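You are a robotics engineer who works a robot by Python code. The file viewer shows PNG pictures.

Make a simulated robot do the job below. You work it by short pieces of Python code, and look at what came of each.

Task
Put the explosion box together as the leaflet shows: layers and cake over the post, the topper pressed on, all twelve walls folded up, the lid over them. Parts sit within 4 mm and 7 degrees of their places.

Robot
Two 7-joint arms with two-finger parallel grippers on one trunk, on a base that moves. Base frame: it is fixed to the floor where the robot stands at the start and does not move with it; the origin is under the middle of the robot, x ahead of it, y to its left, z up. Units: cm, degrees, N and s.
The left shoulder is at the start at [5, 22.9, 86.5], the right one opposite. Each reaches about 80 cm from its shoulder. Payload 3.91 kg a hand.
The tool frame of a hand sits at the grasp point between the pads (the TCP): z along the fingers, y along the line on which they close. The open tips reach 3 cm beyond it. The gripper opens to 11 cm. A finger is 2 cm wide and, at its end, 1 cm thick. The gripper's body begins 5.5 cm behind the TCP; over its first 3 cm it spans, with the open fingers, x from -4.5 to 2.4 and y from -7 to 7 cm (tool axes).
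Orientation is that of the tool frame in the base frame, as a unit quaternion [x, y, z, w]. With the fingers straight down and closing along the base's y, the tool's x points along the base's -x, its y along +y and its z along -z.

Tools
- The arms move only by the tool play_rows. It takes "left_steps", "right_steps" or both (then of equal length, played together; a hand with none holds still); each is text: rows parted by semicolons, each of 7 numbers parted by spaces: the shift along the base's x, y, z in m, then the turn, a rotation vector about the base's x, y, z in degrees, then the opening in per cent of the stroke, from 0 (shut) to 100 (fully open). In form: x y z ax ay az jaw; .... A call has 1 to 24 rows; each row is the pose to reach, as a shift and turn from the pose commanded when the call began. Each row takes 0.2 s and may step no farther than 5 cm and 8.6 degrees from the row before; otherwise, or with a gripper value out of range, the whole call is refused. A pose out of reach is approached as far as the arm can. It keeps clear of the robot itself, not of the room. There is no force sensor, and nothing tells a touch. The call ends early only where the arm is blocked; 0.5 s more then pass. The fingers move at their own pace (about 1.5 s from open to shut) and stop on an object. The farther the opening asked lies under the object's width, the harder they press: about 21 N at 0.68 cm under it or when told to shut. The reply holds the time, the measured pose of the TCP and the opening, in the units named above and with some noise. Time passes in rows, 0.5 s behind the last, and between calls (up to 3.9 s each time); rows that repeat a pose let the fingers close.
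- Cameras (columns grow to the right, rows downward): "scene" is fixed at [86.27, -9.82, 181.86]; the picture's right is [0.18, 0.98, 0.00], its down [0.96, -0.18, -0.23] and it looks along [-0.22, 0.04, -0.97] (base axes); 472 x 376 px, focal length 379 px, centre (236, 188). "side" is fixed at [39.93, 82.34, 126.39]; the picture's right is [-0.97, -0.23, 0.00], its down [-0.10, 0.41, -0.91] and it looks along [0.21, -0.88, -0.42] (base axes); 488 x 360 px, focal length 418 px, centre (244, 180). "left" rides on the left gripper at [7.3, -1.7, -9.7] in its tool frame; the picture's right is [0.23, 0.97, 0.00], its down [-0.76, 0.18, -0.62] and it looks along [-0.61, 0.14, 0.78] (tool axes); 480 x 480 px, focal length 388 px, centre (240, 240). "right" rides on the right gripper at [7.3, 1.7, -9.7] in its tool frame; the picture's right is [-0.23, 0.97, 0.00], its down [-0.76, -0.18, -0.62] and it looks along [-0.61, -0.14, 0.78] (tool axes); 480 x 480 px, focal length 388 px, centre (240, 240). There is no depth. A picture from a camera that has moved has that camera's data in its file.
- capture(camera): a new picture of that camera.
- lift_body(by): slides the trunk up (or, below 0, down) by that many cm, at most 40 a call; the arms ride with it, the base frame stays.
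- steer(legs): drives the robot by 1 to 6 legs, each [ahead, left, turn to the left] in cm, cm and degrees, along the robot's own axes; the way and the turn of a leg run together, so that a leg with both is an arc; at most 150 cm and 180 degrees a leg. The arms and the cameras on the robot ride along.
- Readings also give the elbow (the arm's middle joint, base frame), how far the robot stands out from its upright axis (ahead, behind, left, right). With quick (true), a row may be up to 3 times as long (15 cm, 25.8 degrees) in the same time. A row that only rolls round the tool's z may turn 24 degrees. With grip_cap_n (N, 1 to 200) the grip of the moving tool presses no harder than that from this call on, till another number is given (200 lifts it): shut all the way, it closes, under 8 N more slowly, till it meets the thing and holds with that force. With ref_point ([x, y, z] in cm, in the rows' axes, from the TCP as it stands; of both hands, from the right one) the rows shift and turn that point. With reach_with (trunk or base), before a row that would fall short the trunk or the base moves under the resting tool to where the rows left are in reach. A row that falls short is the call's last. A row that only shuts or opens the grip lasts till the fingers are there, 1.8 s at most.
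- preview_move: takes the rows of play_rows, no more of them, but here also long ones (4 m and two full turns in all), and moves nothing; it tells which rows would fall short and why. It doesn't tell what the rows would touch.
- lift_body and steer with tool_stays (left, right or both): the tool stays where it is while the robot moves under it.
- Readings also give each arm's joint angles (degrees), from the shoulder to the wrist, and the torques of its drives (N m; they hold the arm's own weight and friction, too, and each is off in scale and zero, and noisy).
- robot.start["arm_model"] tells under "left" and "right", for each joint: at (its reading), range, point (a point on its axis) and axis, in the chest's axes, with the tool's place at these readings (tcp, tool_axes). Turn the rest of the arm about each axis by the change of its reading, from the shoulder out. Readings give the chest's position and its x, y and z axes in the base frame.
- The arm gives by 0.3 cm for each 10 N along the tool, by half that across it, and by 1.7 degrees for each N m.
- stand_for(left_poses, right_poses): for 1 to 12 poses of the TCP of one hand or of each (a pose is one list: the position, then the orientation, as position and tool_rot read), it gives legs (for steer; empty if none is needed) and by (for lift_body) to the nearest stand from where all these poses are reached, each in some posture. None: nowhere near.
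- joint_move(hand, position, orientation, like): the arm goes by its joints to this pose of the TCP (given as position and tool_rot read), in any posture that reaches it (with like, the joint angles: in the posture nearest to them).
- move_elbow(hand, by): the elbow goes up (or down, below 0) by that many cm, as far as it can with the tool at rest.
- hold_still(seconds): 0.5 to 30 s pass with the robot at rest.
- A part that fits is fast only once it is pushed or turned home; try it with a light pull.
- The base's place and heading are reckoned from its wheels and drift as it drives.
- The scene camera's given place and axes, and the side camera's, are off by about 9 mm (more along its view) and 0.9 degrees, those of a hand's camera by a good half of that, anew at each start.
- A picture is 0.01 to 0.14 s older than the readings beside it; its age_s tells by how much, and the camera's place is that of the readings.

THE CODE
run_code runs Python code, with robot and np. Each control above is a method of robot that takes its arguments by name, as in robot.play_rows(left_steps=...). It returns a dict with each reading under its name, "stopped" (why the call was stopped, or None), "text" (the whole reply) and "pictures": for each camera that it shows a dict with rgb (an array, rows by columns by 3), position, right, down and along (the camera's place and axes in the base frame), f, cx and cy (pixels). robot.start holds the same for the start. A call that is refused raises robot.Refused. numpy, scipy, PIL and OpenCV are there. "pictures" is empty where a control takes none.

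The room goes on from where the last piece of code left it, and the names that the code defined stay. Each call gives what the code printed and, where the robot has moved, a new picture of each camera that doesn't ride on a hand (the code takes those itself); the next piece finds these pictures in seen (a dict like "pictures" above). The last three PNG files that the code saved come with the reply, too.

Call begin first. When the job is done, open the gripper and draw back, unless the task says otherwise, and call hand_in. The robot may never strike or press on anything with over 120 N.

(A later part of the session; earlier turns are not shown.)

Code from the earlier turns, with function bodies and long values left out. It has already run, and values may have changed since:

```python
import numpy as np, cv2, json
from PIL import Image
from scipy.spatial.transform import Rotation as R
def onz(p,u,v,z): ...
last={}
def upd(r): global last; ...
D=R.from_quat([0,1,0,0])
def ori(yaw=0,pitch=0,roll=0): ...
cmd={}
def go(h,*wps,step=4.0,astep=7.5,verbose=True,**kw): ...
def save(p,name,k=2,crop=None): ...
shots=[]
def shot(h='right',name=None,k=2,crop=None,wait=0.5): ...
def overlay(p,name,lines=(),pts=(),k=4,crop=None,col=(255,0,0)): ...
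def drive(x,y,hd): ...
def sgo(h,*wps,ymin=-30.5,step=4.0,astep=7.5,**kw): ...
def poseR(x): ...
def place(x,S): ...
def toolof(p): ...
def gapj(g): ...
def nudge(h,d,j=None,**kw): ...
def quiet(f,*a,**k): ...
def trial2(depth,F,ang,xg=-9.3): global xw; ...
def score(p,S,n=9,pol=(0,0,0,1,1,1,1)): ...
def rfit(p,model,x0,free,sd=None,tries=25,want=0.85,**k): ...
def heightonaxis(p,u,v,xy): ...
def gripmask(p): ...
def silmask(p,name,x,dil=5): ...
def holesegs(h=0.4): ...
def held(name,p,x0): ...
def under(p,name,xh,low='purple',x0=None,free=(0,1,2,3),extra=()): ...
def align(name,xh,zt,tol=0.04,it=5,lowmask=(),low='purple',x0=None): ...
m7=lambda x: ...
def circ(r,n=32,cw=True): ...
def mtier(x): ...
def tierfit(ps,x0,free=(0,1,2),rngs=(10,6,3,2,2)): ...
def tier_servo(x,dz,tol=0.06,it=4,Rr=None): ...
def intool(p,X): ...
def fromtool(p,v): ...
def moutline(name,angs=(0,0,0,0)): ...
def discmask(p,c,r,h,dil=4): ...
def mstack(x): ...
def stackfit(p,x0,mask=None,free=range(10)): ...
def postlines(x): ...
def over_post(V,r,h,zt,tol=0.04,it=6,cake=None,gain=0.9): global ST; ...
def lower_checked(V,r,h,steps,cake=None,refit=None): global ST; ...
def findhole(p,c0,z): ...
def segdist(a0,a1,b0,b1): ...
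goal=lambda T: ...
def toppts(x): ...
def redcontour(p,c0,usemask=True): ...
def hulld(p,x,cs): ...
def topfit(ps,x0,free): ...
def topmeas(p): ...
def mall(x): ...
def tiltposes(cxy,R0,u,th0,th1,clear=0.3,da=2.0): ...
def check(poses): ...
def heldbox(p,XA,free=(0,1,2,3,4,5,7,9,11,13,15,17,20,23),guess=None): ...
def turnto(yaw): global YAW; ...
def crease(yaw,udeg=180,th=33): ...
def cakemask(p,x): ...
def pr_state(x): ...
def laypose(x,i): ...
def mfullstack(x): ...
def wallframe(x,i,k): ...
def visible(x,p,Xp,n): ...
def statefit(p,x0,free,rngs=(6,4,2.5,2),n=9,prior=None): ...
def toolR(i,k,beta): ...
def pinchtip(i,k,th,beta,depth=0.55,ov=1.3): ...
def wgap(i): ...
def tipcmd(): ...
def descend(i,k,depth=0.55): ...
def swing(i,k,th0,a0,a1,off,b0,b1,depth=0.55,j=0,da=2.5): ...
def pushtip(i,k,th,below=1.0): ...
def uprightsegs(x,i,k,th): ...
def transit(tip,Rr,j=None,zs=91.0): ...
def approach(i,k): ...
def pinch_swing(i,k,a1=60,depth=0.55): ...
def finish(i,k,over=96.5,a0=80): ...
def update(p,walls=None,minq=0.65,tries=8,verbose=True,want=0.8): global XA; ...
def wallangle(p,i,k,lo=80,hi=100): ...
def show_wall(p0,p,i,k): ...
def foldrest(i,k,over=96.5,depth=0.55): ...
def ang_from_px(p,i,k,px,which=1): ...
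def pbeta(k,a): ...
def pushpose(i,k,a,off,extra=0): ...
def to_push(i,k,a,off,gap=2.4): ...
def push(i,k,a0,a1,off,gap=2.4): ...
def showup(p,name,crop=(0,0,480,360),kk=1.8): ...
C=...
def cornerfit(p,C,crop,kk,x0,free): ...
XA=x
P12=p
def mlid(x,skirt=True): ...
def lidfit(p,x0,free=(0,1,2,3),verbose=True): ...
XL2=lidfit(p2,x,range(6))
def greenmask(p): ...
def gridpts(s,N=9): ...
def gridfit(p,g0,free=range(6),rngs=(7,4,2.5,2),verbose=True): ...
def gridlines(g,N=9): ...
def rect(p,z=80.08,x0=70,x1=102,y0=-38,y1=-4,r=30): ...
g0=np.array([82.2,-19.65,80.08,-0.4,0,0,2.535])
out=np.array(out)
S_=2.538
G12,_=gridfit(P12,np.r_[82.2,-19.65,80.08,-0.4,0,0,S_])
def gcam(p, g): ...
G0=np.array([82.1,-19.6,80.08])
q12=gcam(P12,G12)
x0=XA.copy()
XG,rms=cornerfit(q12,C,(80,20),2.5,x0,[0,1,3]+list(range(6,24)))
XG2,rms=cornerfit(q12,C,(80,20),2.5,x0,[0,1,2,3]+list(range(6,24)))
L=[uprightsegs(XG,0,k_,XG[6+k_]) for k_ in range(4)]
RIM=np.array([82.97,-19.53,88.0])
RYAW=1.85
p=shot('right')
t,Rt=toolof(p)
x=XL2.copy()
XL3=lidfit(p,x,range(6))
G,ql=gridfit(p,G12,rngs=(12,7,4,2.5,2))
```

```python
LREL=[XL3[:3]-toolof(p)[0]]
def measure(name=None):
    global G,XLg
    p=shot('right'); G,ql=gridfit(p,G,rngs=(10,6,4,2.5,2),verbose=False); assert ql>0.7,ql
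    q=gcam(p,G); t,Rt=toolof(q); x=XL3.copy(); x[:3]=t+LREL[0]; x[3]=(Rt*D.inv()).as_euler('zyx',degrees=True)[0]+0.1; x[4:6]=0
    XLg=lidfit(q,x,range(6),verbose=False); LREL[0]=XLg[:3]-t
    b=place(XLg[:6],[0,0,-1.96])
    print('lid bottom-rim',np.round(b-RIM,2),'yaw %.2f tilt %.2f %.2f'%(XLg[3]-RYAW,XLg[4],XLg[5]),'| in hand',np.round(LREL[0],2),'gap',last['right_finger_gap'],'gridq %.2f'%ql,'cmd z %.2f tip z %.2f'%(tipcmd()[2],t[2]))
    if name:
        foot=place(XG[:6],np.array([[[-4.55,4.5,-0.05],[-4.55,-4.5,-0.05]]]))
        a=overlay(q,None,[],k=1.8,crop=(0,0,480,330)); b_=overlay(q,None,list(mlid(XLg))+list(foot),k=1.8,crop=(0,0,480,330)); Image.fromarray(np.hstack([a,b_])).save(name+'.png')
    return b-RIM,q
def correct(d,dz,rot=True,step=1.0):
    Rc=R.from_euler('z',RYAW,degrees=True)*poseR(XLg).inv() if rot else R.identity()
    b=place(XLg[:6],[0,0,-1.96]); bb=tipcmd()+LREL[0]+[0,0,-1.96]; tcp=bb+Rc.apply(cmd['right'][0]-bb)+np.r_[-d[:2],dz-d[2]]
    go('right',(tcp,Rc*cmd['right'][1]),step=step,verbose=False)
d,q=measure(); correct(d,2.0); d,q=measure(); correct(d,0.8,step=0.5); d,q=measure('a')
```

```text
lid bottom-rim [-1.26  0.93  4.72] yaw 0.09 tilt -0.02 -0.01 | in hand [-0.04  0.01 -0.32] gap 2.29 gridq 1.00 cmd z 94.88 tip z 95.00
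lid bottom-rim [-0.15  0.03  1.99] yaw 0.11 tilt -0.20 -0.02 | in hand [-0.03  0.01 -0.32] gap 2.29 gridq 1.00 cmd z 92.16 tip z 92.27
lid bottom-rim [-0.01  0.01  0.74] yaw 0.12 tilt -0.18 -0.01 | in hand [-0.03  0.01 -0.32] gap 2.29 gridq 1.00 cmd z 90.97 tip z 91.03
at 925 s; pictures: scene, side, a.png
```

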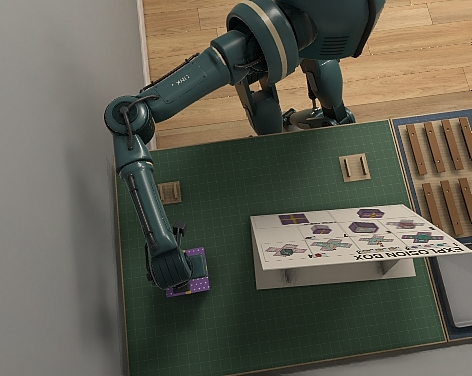

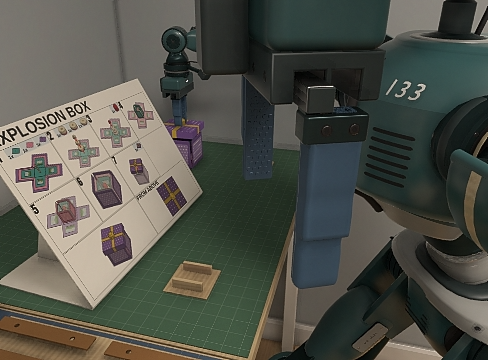

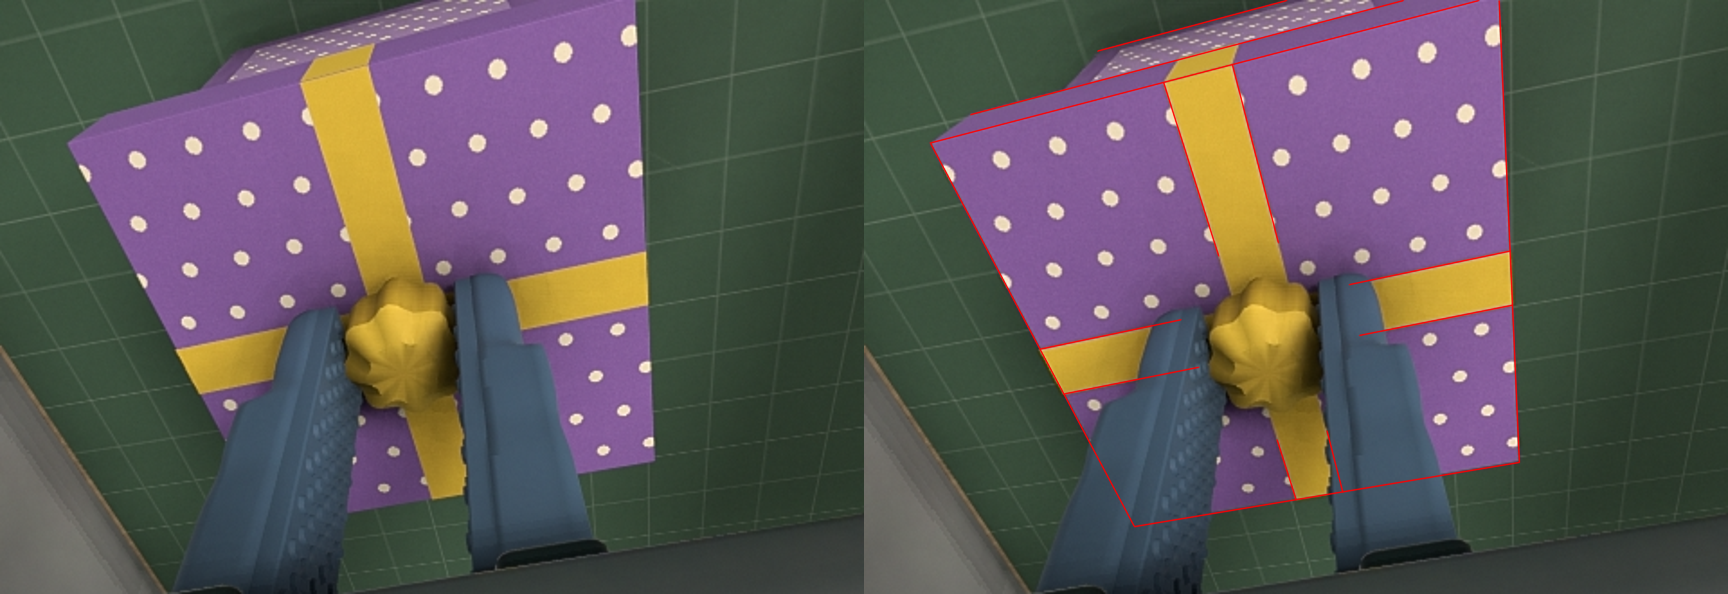

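```python
for dz in (0.3,-0.2,-0.7,-1.3):
    correct(d*[0.7,0.7,1],dz,rot=False,step=0.25); d,q=measure('a')
    if abs(d[2]-dz)>0.25 or max(abs(XLg[4]),abs(XLg[5]))>0.9: print('stop'); break
```

```text
lid bottom-rim [-0.   -0.01  0.34] yaw 0.13 tilt -0.25 0.01 | in hand [-0.03  0.01 -0.32] gap 2.29 gridq 1.00 cmd z 90.52 tip z 90.62
lid bottom-rim [ 0.01  0.01 -0.18] yaw 0.12 tilt -0.14 -0.01 | in hand [-0.03  0.01 -0.32] gap 2.29 gridq 1.00 cmd z 89.99 tip z 90.10
lid bottom-rim [ 0.01 -0.   -0.72] yaw 0.11 tilt -0.22 0.00 | in hand [-0.03  0.01 -0.32] gap 2.29 gridq 1.00 cmd z 89.46 tip z 89.56
lid bottom-rim [ 0.   -0.01 -1.29] yaw 0.11 tilt -0.15 -0.04 | in hand [-0.03  0.01 -0.32] gap 2.29 gridq 1.00 cmd z 88.88 tip z 88.99
at 930 s; pictures: scene, side, a.png
```

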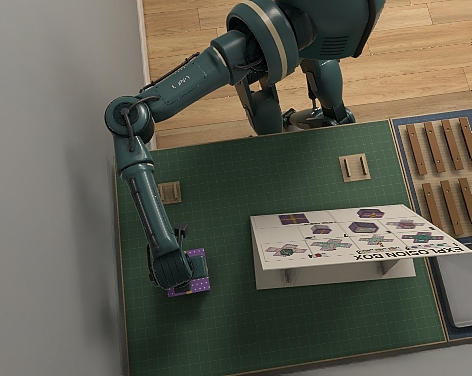

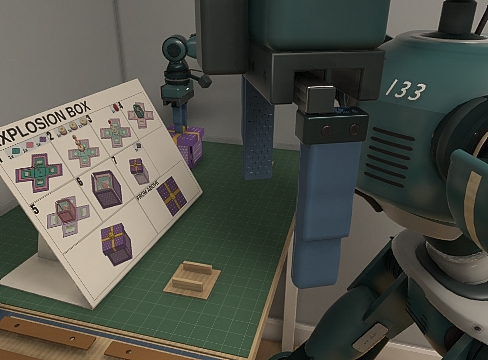

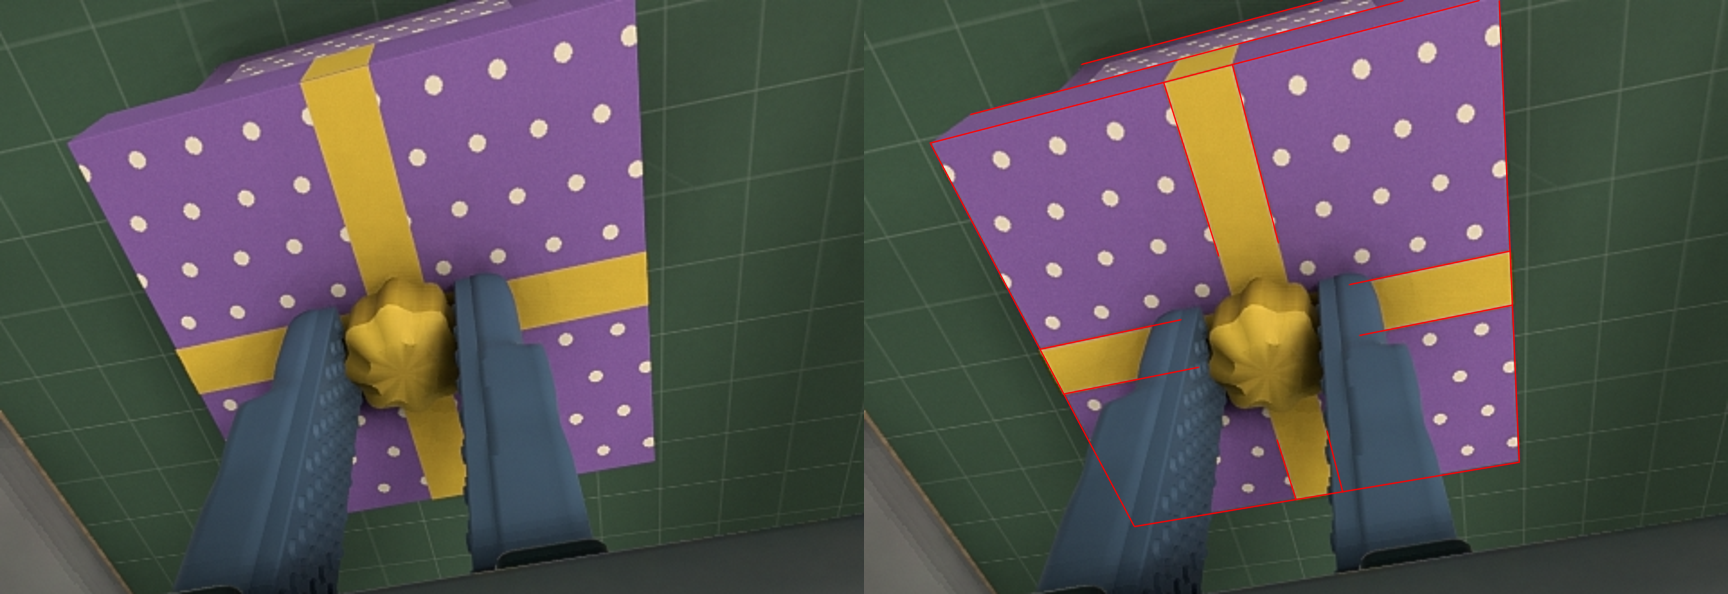

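```python
prev=d[2]
for n_ in range(6):
    nudge('right',[0,0,-0.2]); d,q=measure('a')
    if prev-d[2]<0.1 or max(abs(XLg[4]),abs(XLg[5]))>0.9: print('seated/stop'); break
    prev=d[2]
```

```text
lid bottom-rim [ 0.01 -0.01 -1.44] yaw 0.10 tilt -0.20 -0.05 | in hand [-0.03  0.01 -0.32] gap 2.29 gridq 1.00 cmd z 88.68 tip z 88.84
lid bottom-rim [ 0.01 -0.   -1.66] yaw 0.12 tilt -0.21 -0.02 | in hand [-0.03  0.01 -0.32] gap 2.29 gridq 1.00 cmd z 88.48 tip z 88.62
lid bottom-rim [-0.02 -0.11 -1.86] yaw 0.10 tilt -0.04 -0.04 | in hand [-0.04  0.02 -0.32] gap 2.29 gridq 1.00 cmd z 88.28 tip z 88.42
lid bottom-rim [ 0.01  0.   -1.96] yaw 0.11 tilt -0.19 0.09 | in hand [-0.03  0.02 -0.32] gap 2.29 gridq 1.00 cmd z 88.08 tip z 88.32
lid bottom-rim [ 0.01  0.01 -1.97] yaw 0.10 tilt -0.21 0.09 | in hand [-0.03  0.02 -0.32] gap 2.29 gridq 1.00 cmd z 87.88 tip z 88.31
seated/stop
at 935 s; pictures: scene, side, a.png
```

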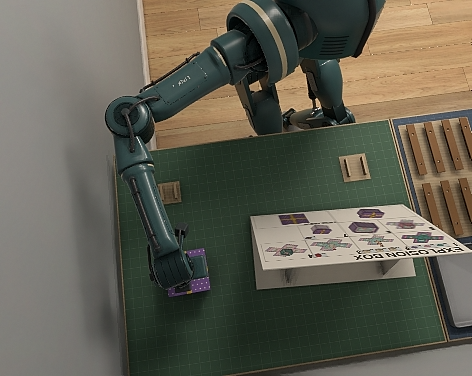

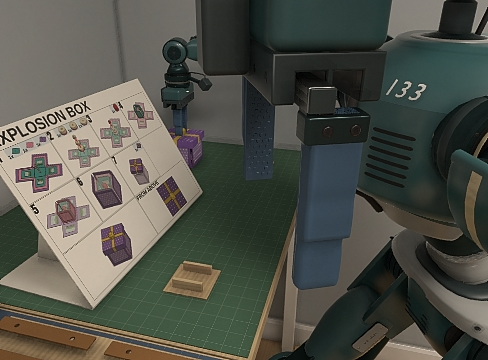

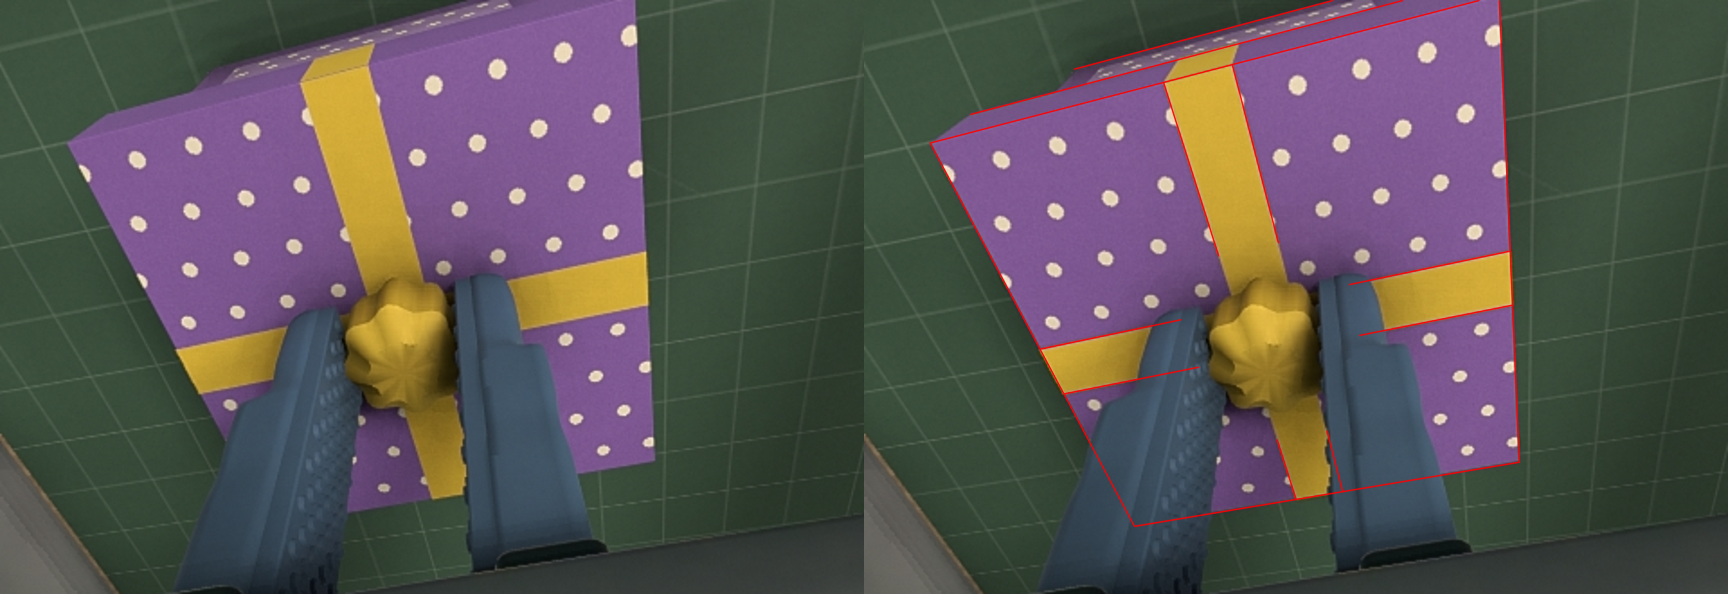

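```python
nudge('right',[0,0,0.27]); d,q=measure()
nudge('right',[0,0,0],j=gapj(4.5),grip_cap_n=200); upd(robot.hold_still(seconds=0.5)); print(last['right_finger_gap'])
assert last['right_finger_gap']>4
go('right',(cmd['right'][0]+[0,0,4],None),step=1,verbose=False)
Rr=ori(1.4,-12)
print(Rr.apply([0,0,1]))
sgo('right',(cmd['right'][0]+[-4.5,0,1.0],None,gapj(10.5)),step=2)
p=shot('right'); G,ql=gridfit(p,G,rngs=(10,6,4,2.5,2)); q=gcam(p,G); XF=lidfit(q,XLg,range(6)); print('lid centre - rim centre',XF[:3]-RIM,'yaw',XF[3]-RYAW,'tilt',XF[4:6])
foot=place(XG[:6],np.array([[[-4.55,4.5,-0.05],[-4.55,-4.5,-0.05]]]))
a=overlay(q,None,[],k=2.2,crop=(50,0,430,340)); b_=overlay(q,None,list(mlid(XF))+list(foot),k=2.2,crop=(50,0,430,340)); Image.fromarray(np.hstack([a,b_])).save('a.png')
```

```text
lid bottom-rim [ 0.    0.01 -1.96] yaw 0.10 tilt -0.19 0.10 | in hand [-0.03  0.02 -0.32] gap 2.29 gridq 1.00 cmd z 88.15 tip z 88.32
4.5
[-0.21 -0.01 -0.98]
right at [ 78.47 -19.44  96.48] err [-0.04  0.1   0.33] [-0.26 -0.21  0.09] gap 10.45 q [38.0, 105.8, -42.7, 90.6, 102.1, -86.8, 14.1]
   elbow [49.17, -25.42, 116.77] pred [ 49.24 -25.57 116.4 ]
grid [ 82.15 -19.51  80.07  -0.26   0.13  -0.02   2.54] n 268 q 1.00 med 0.07
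fit [ 83.   -19.52  87.98   1.92  -0.02   0.04   5.03   1.96   0.61] n 175 med 0.08 in 1.0
lid centre - rim centre [ 0.03  0.01 -0.02] yaw 0.06988386334779162 tilt [-0.02  0.04]
at 940 s; pictures: scene, side, a.png
```

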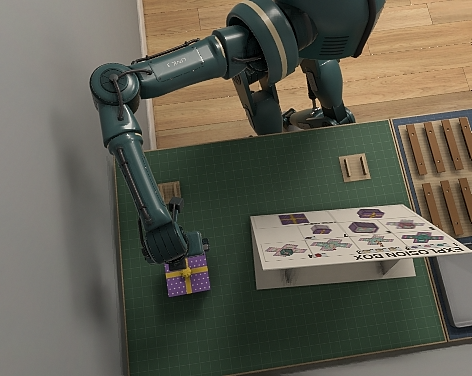

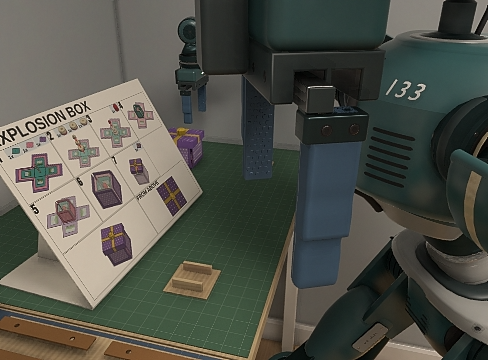

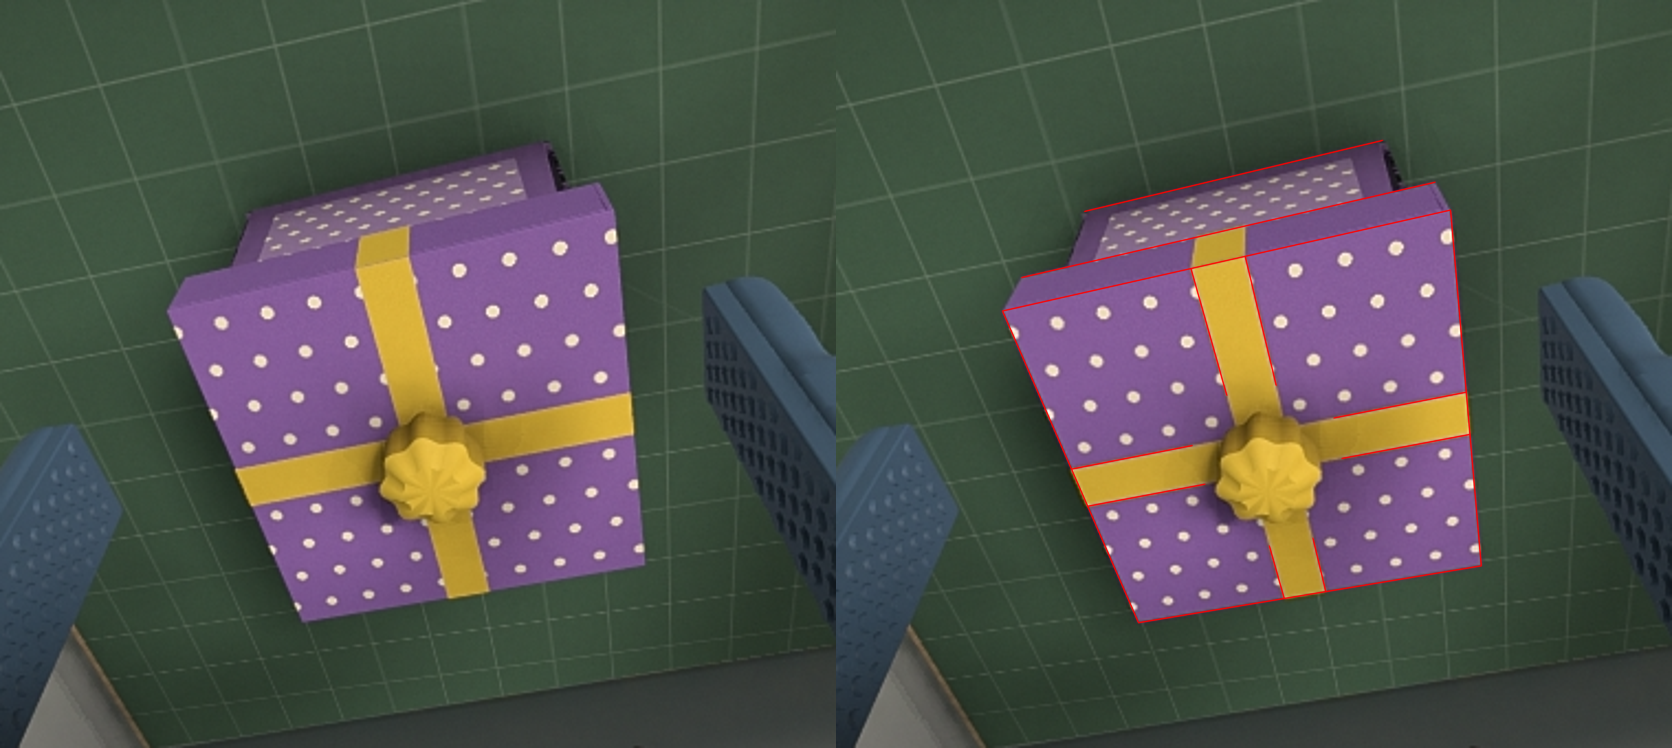

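```python
sgo('right',([78,-19.5,100],None,100),step=2.5)
drive(7,22,25.5)
sgo('right',([63,-18,97],ori(0,20)),step=2.5)
upd(robot.hold_still(seconds=5))
pf=shot('right'); 
s0=robot.start['pictures']['scene']['rgb']; s1=robot.capture(camera='scene')['pictures']['scene']['rgb']
Image.fromarray(np.hstack([s0[100:,90:],s1[100:,90:]])).resize((382*2*2,276*2),Image.BICUBIC).save('a.png')
s0=robot.start['pictures']['side']['rgb']; s1=robot.capture(camera='side')['pictures']['side']['rgb']
Image.fromarray(np.hstack([s0[60:,:330],s1[60:,:330]])).resize((660*2,600),Image.BICUBIC).save('b.png')
save(pf,'c',2)
```

```text
right at [ 78.01 -19.47 100.13] err [0.01 0.03 0.13] [-0.26 -0.1   0.32] gap 10.97 q [38.8, 107.0, -37.7, 90.0, 102.9, -92.7, 13.9]
   elbow [48.45, -25.58, 117.19] pred [ 48.74 -25.51 117.46]
base [6.8, 22.0, 26.1] dt 1.8 R [60.52, -18.83, 100.02] elbow [31.23, -24.85, 117.54] L [24.31, 61.73, 116.13] [37.7, 29.5, 55.8, 67.0]
right at [ 63.11 -17.98  97.13] err [0.11 0.02 0.13] [-0.07 -0.04 -0.25] gap 10.97 q [45.5, 113.8, -53.6, 102.0, 97.9, -62.7, 21.1]
   elbow [27.82, -25.6, 118.72] pred [ 27.68 -25.54 118.88]
at 950 s; pictures: scene, side, a.png, b.png, c.png
```

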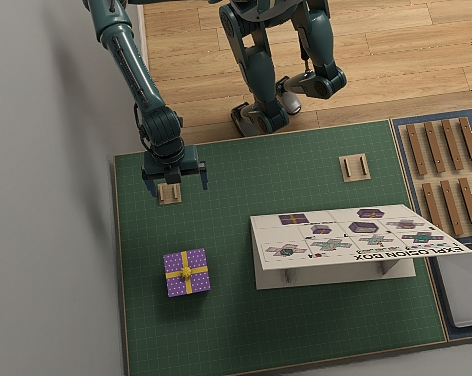

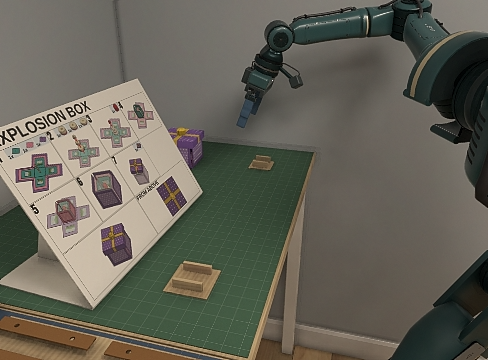

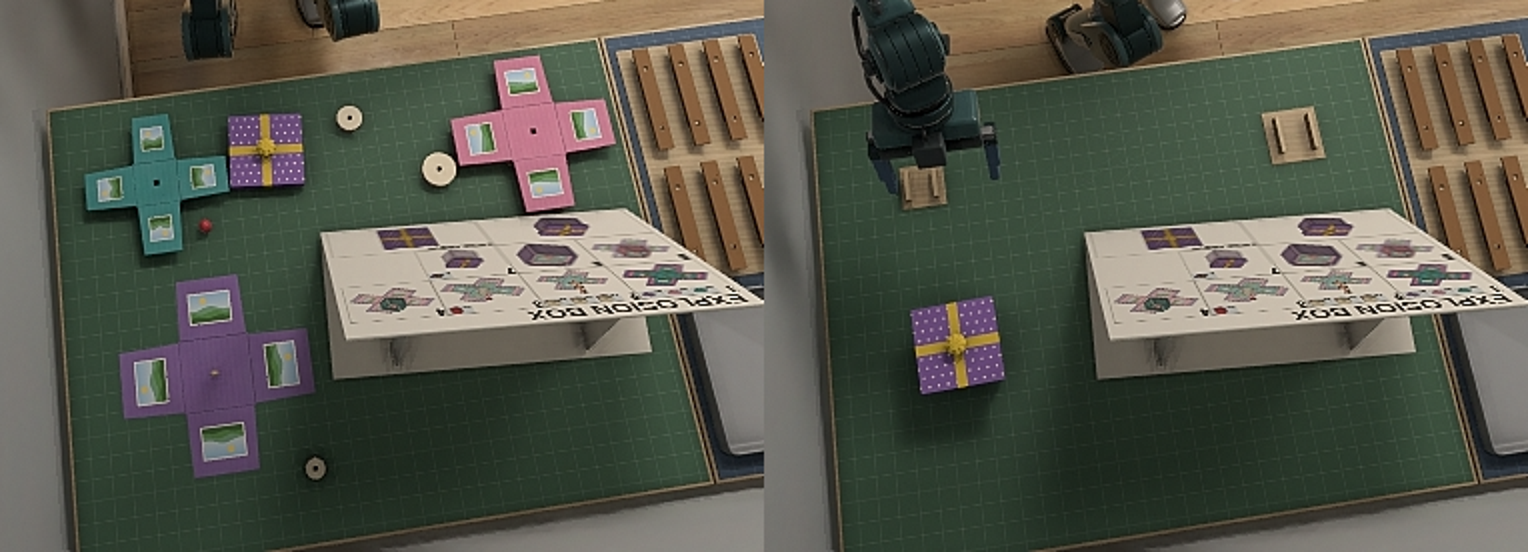

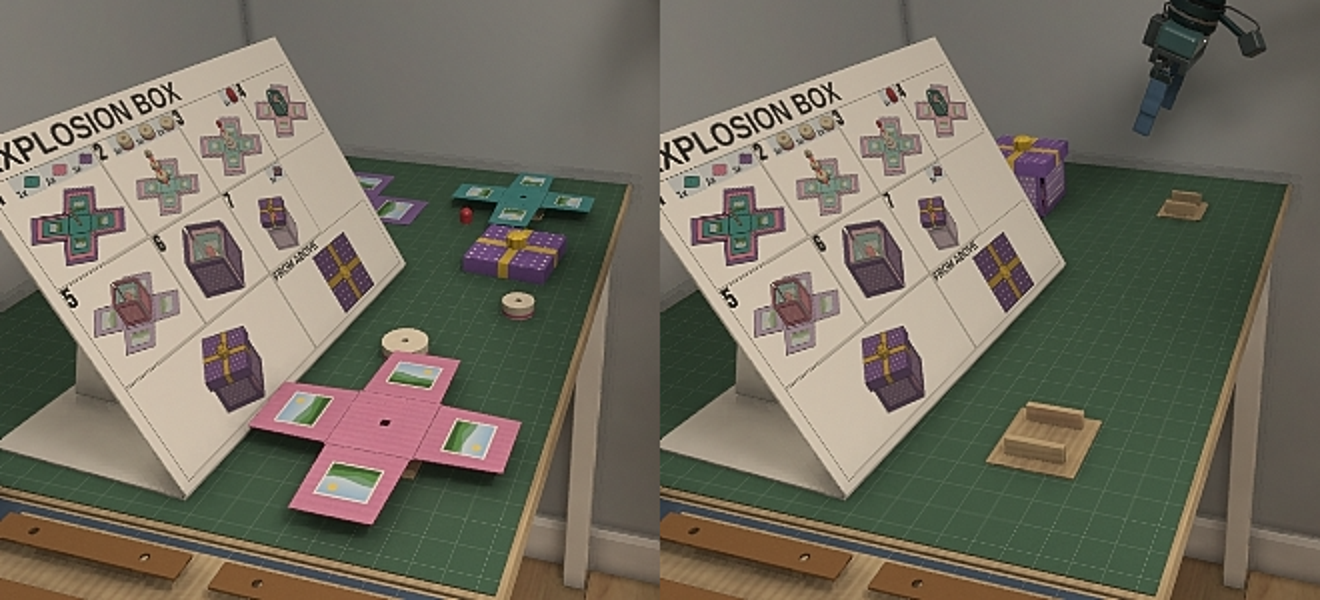

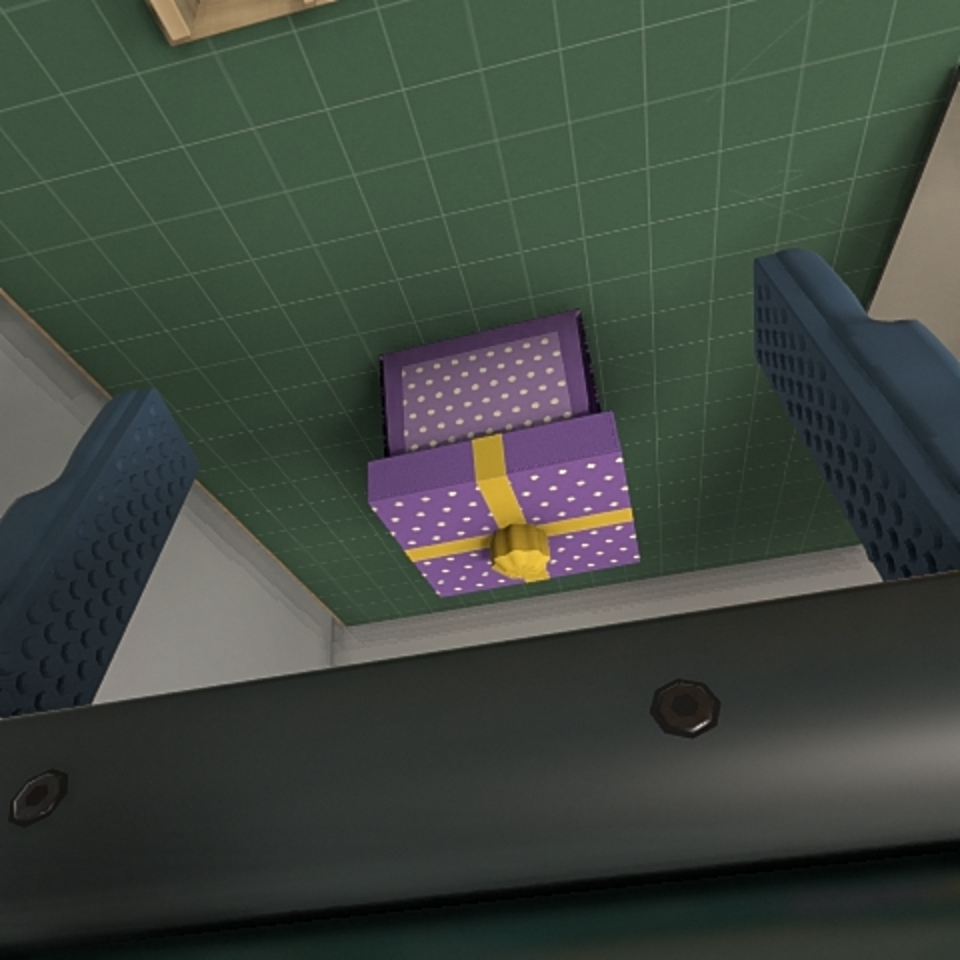

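Request:
hand_in()

```text
Handed in.
```

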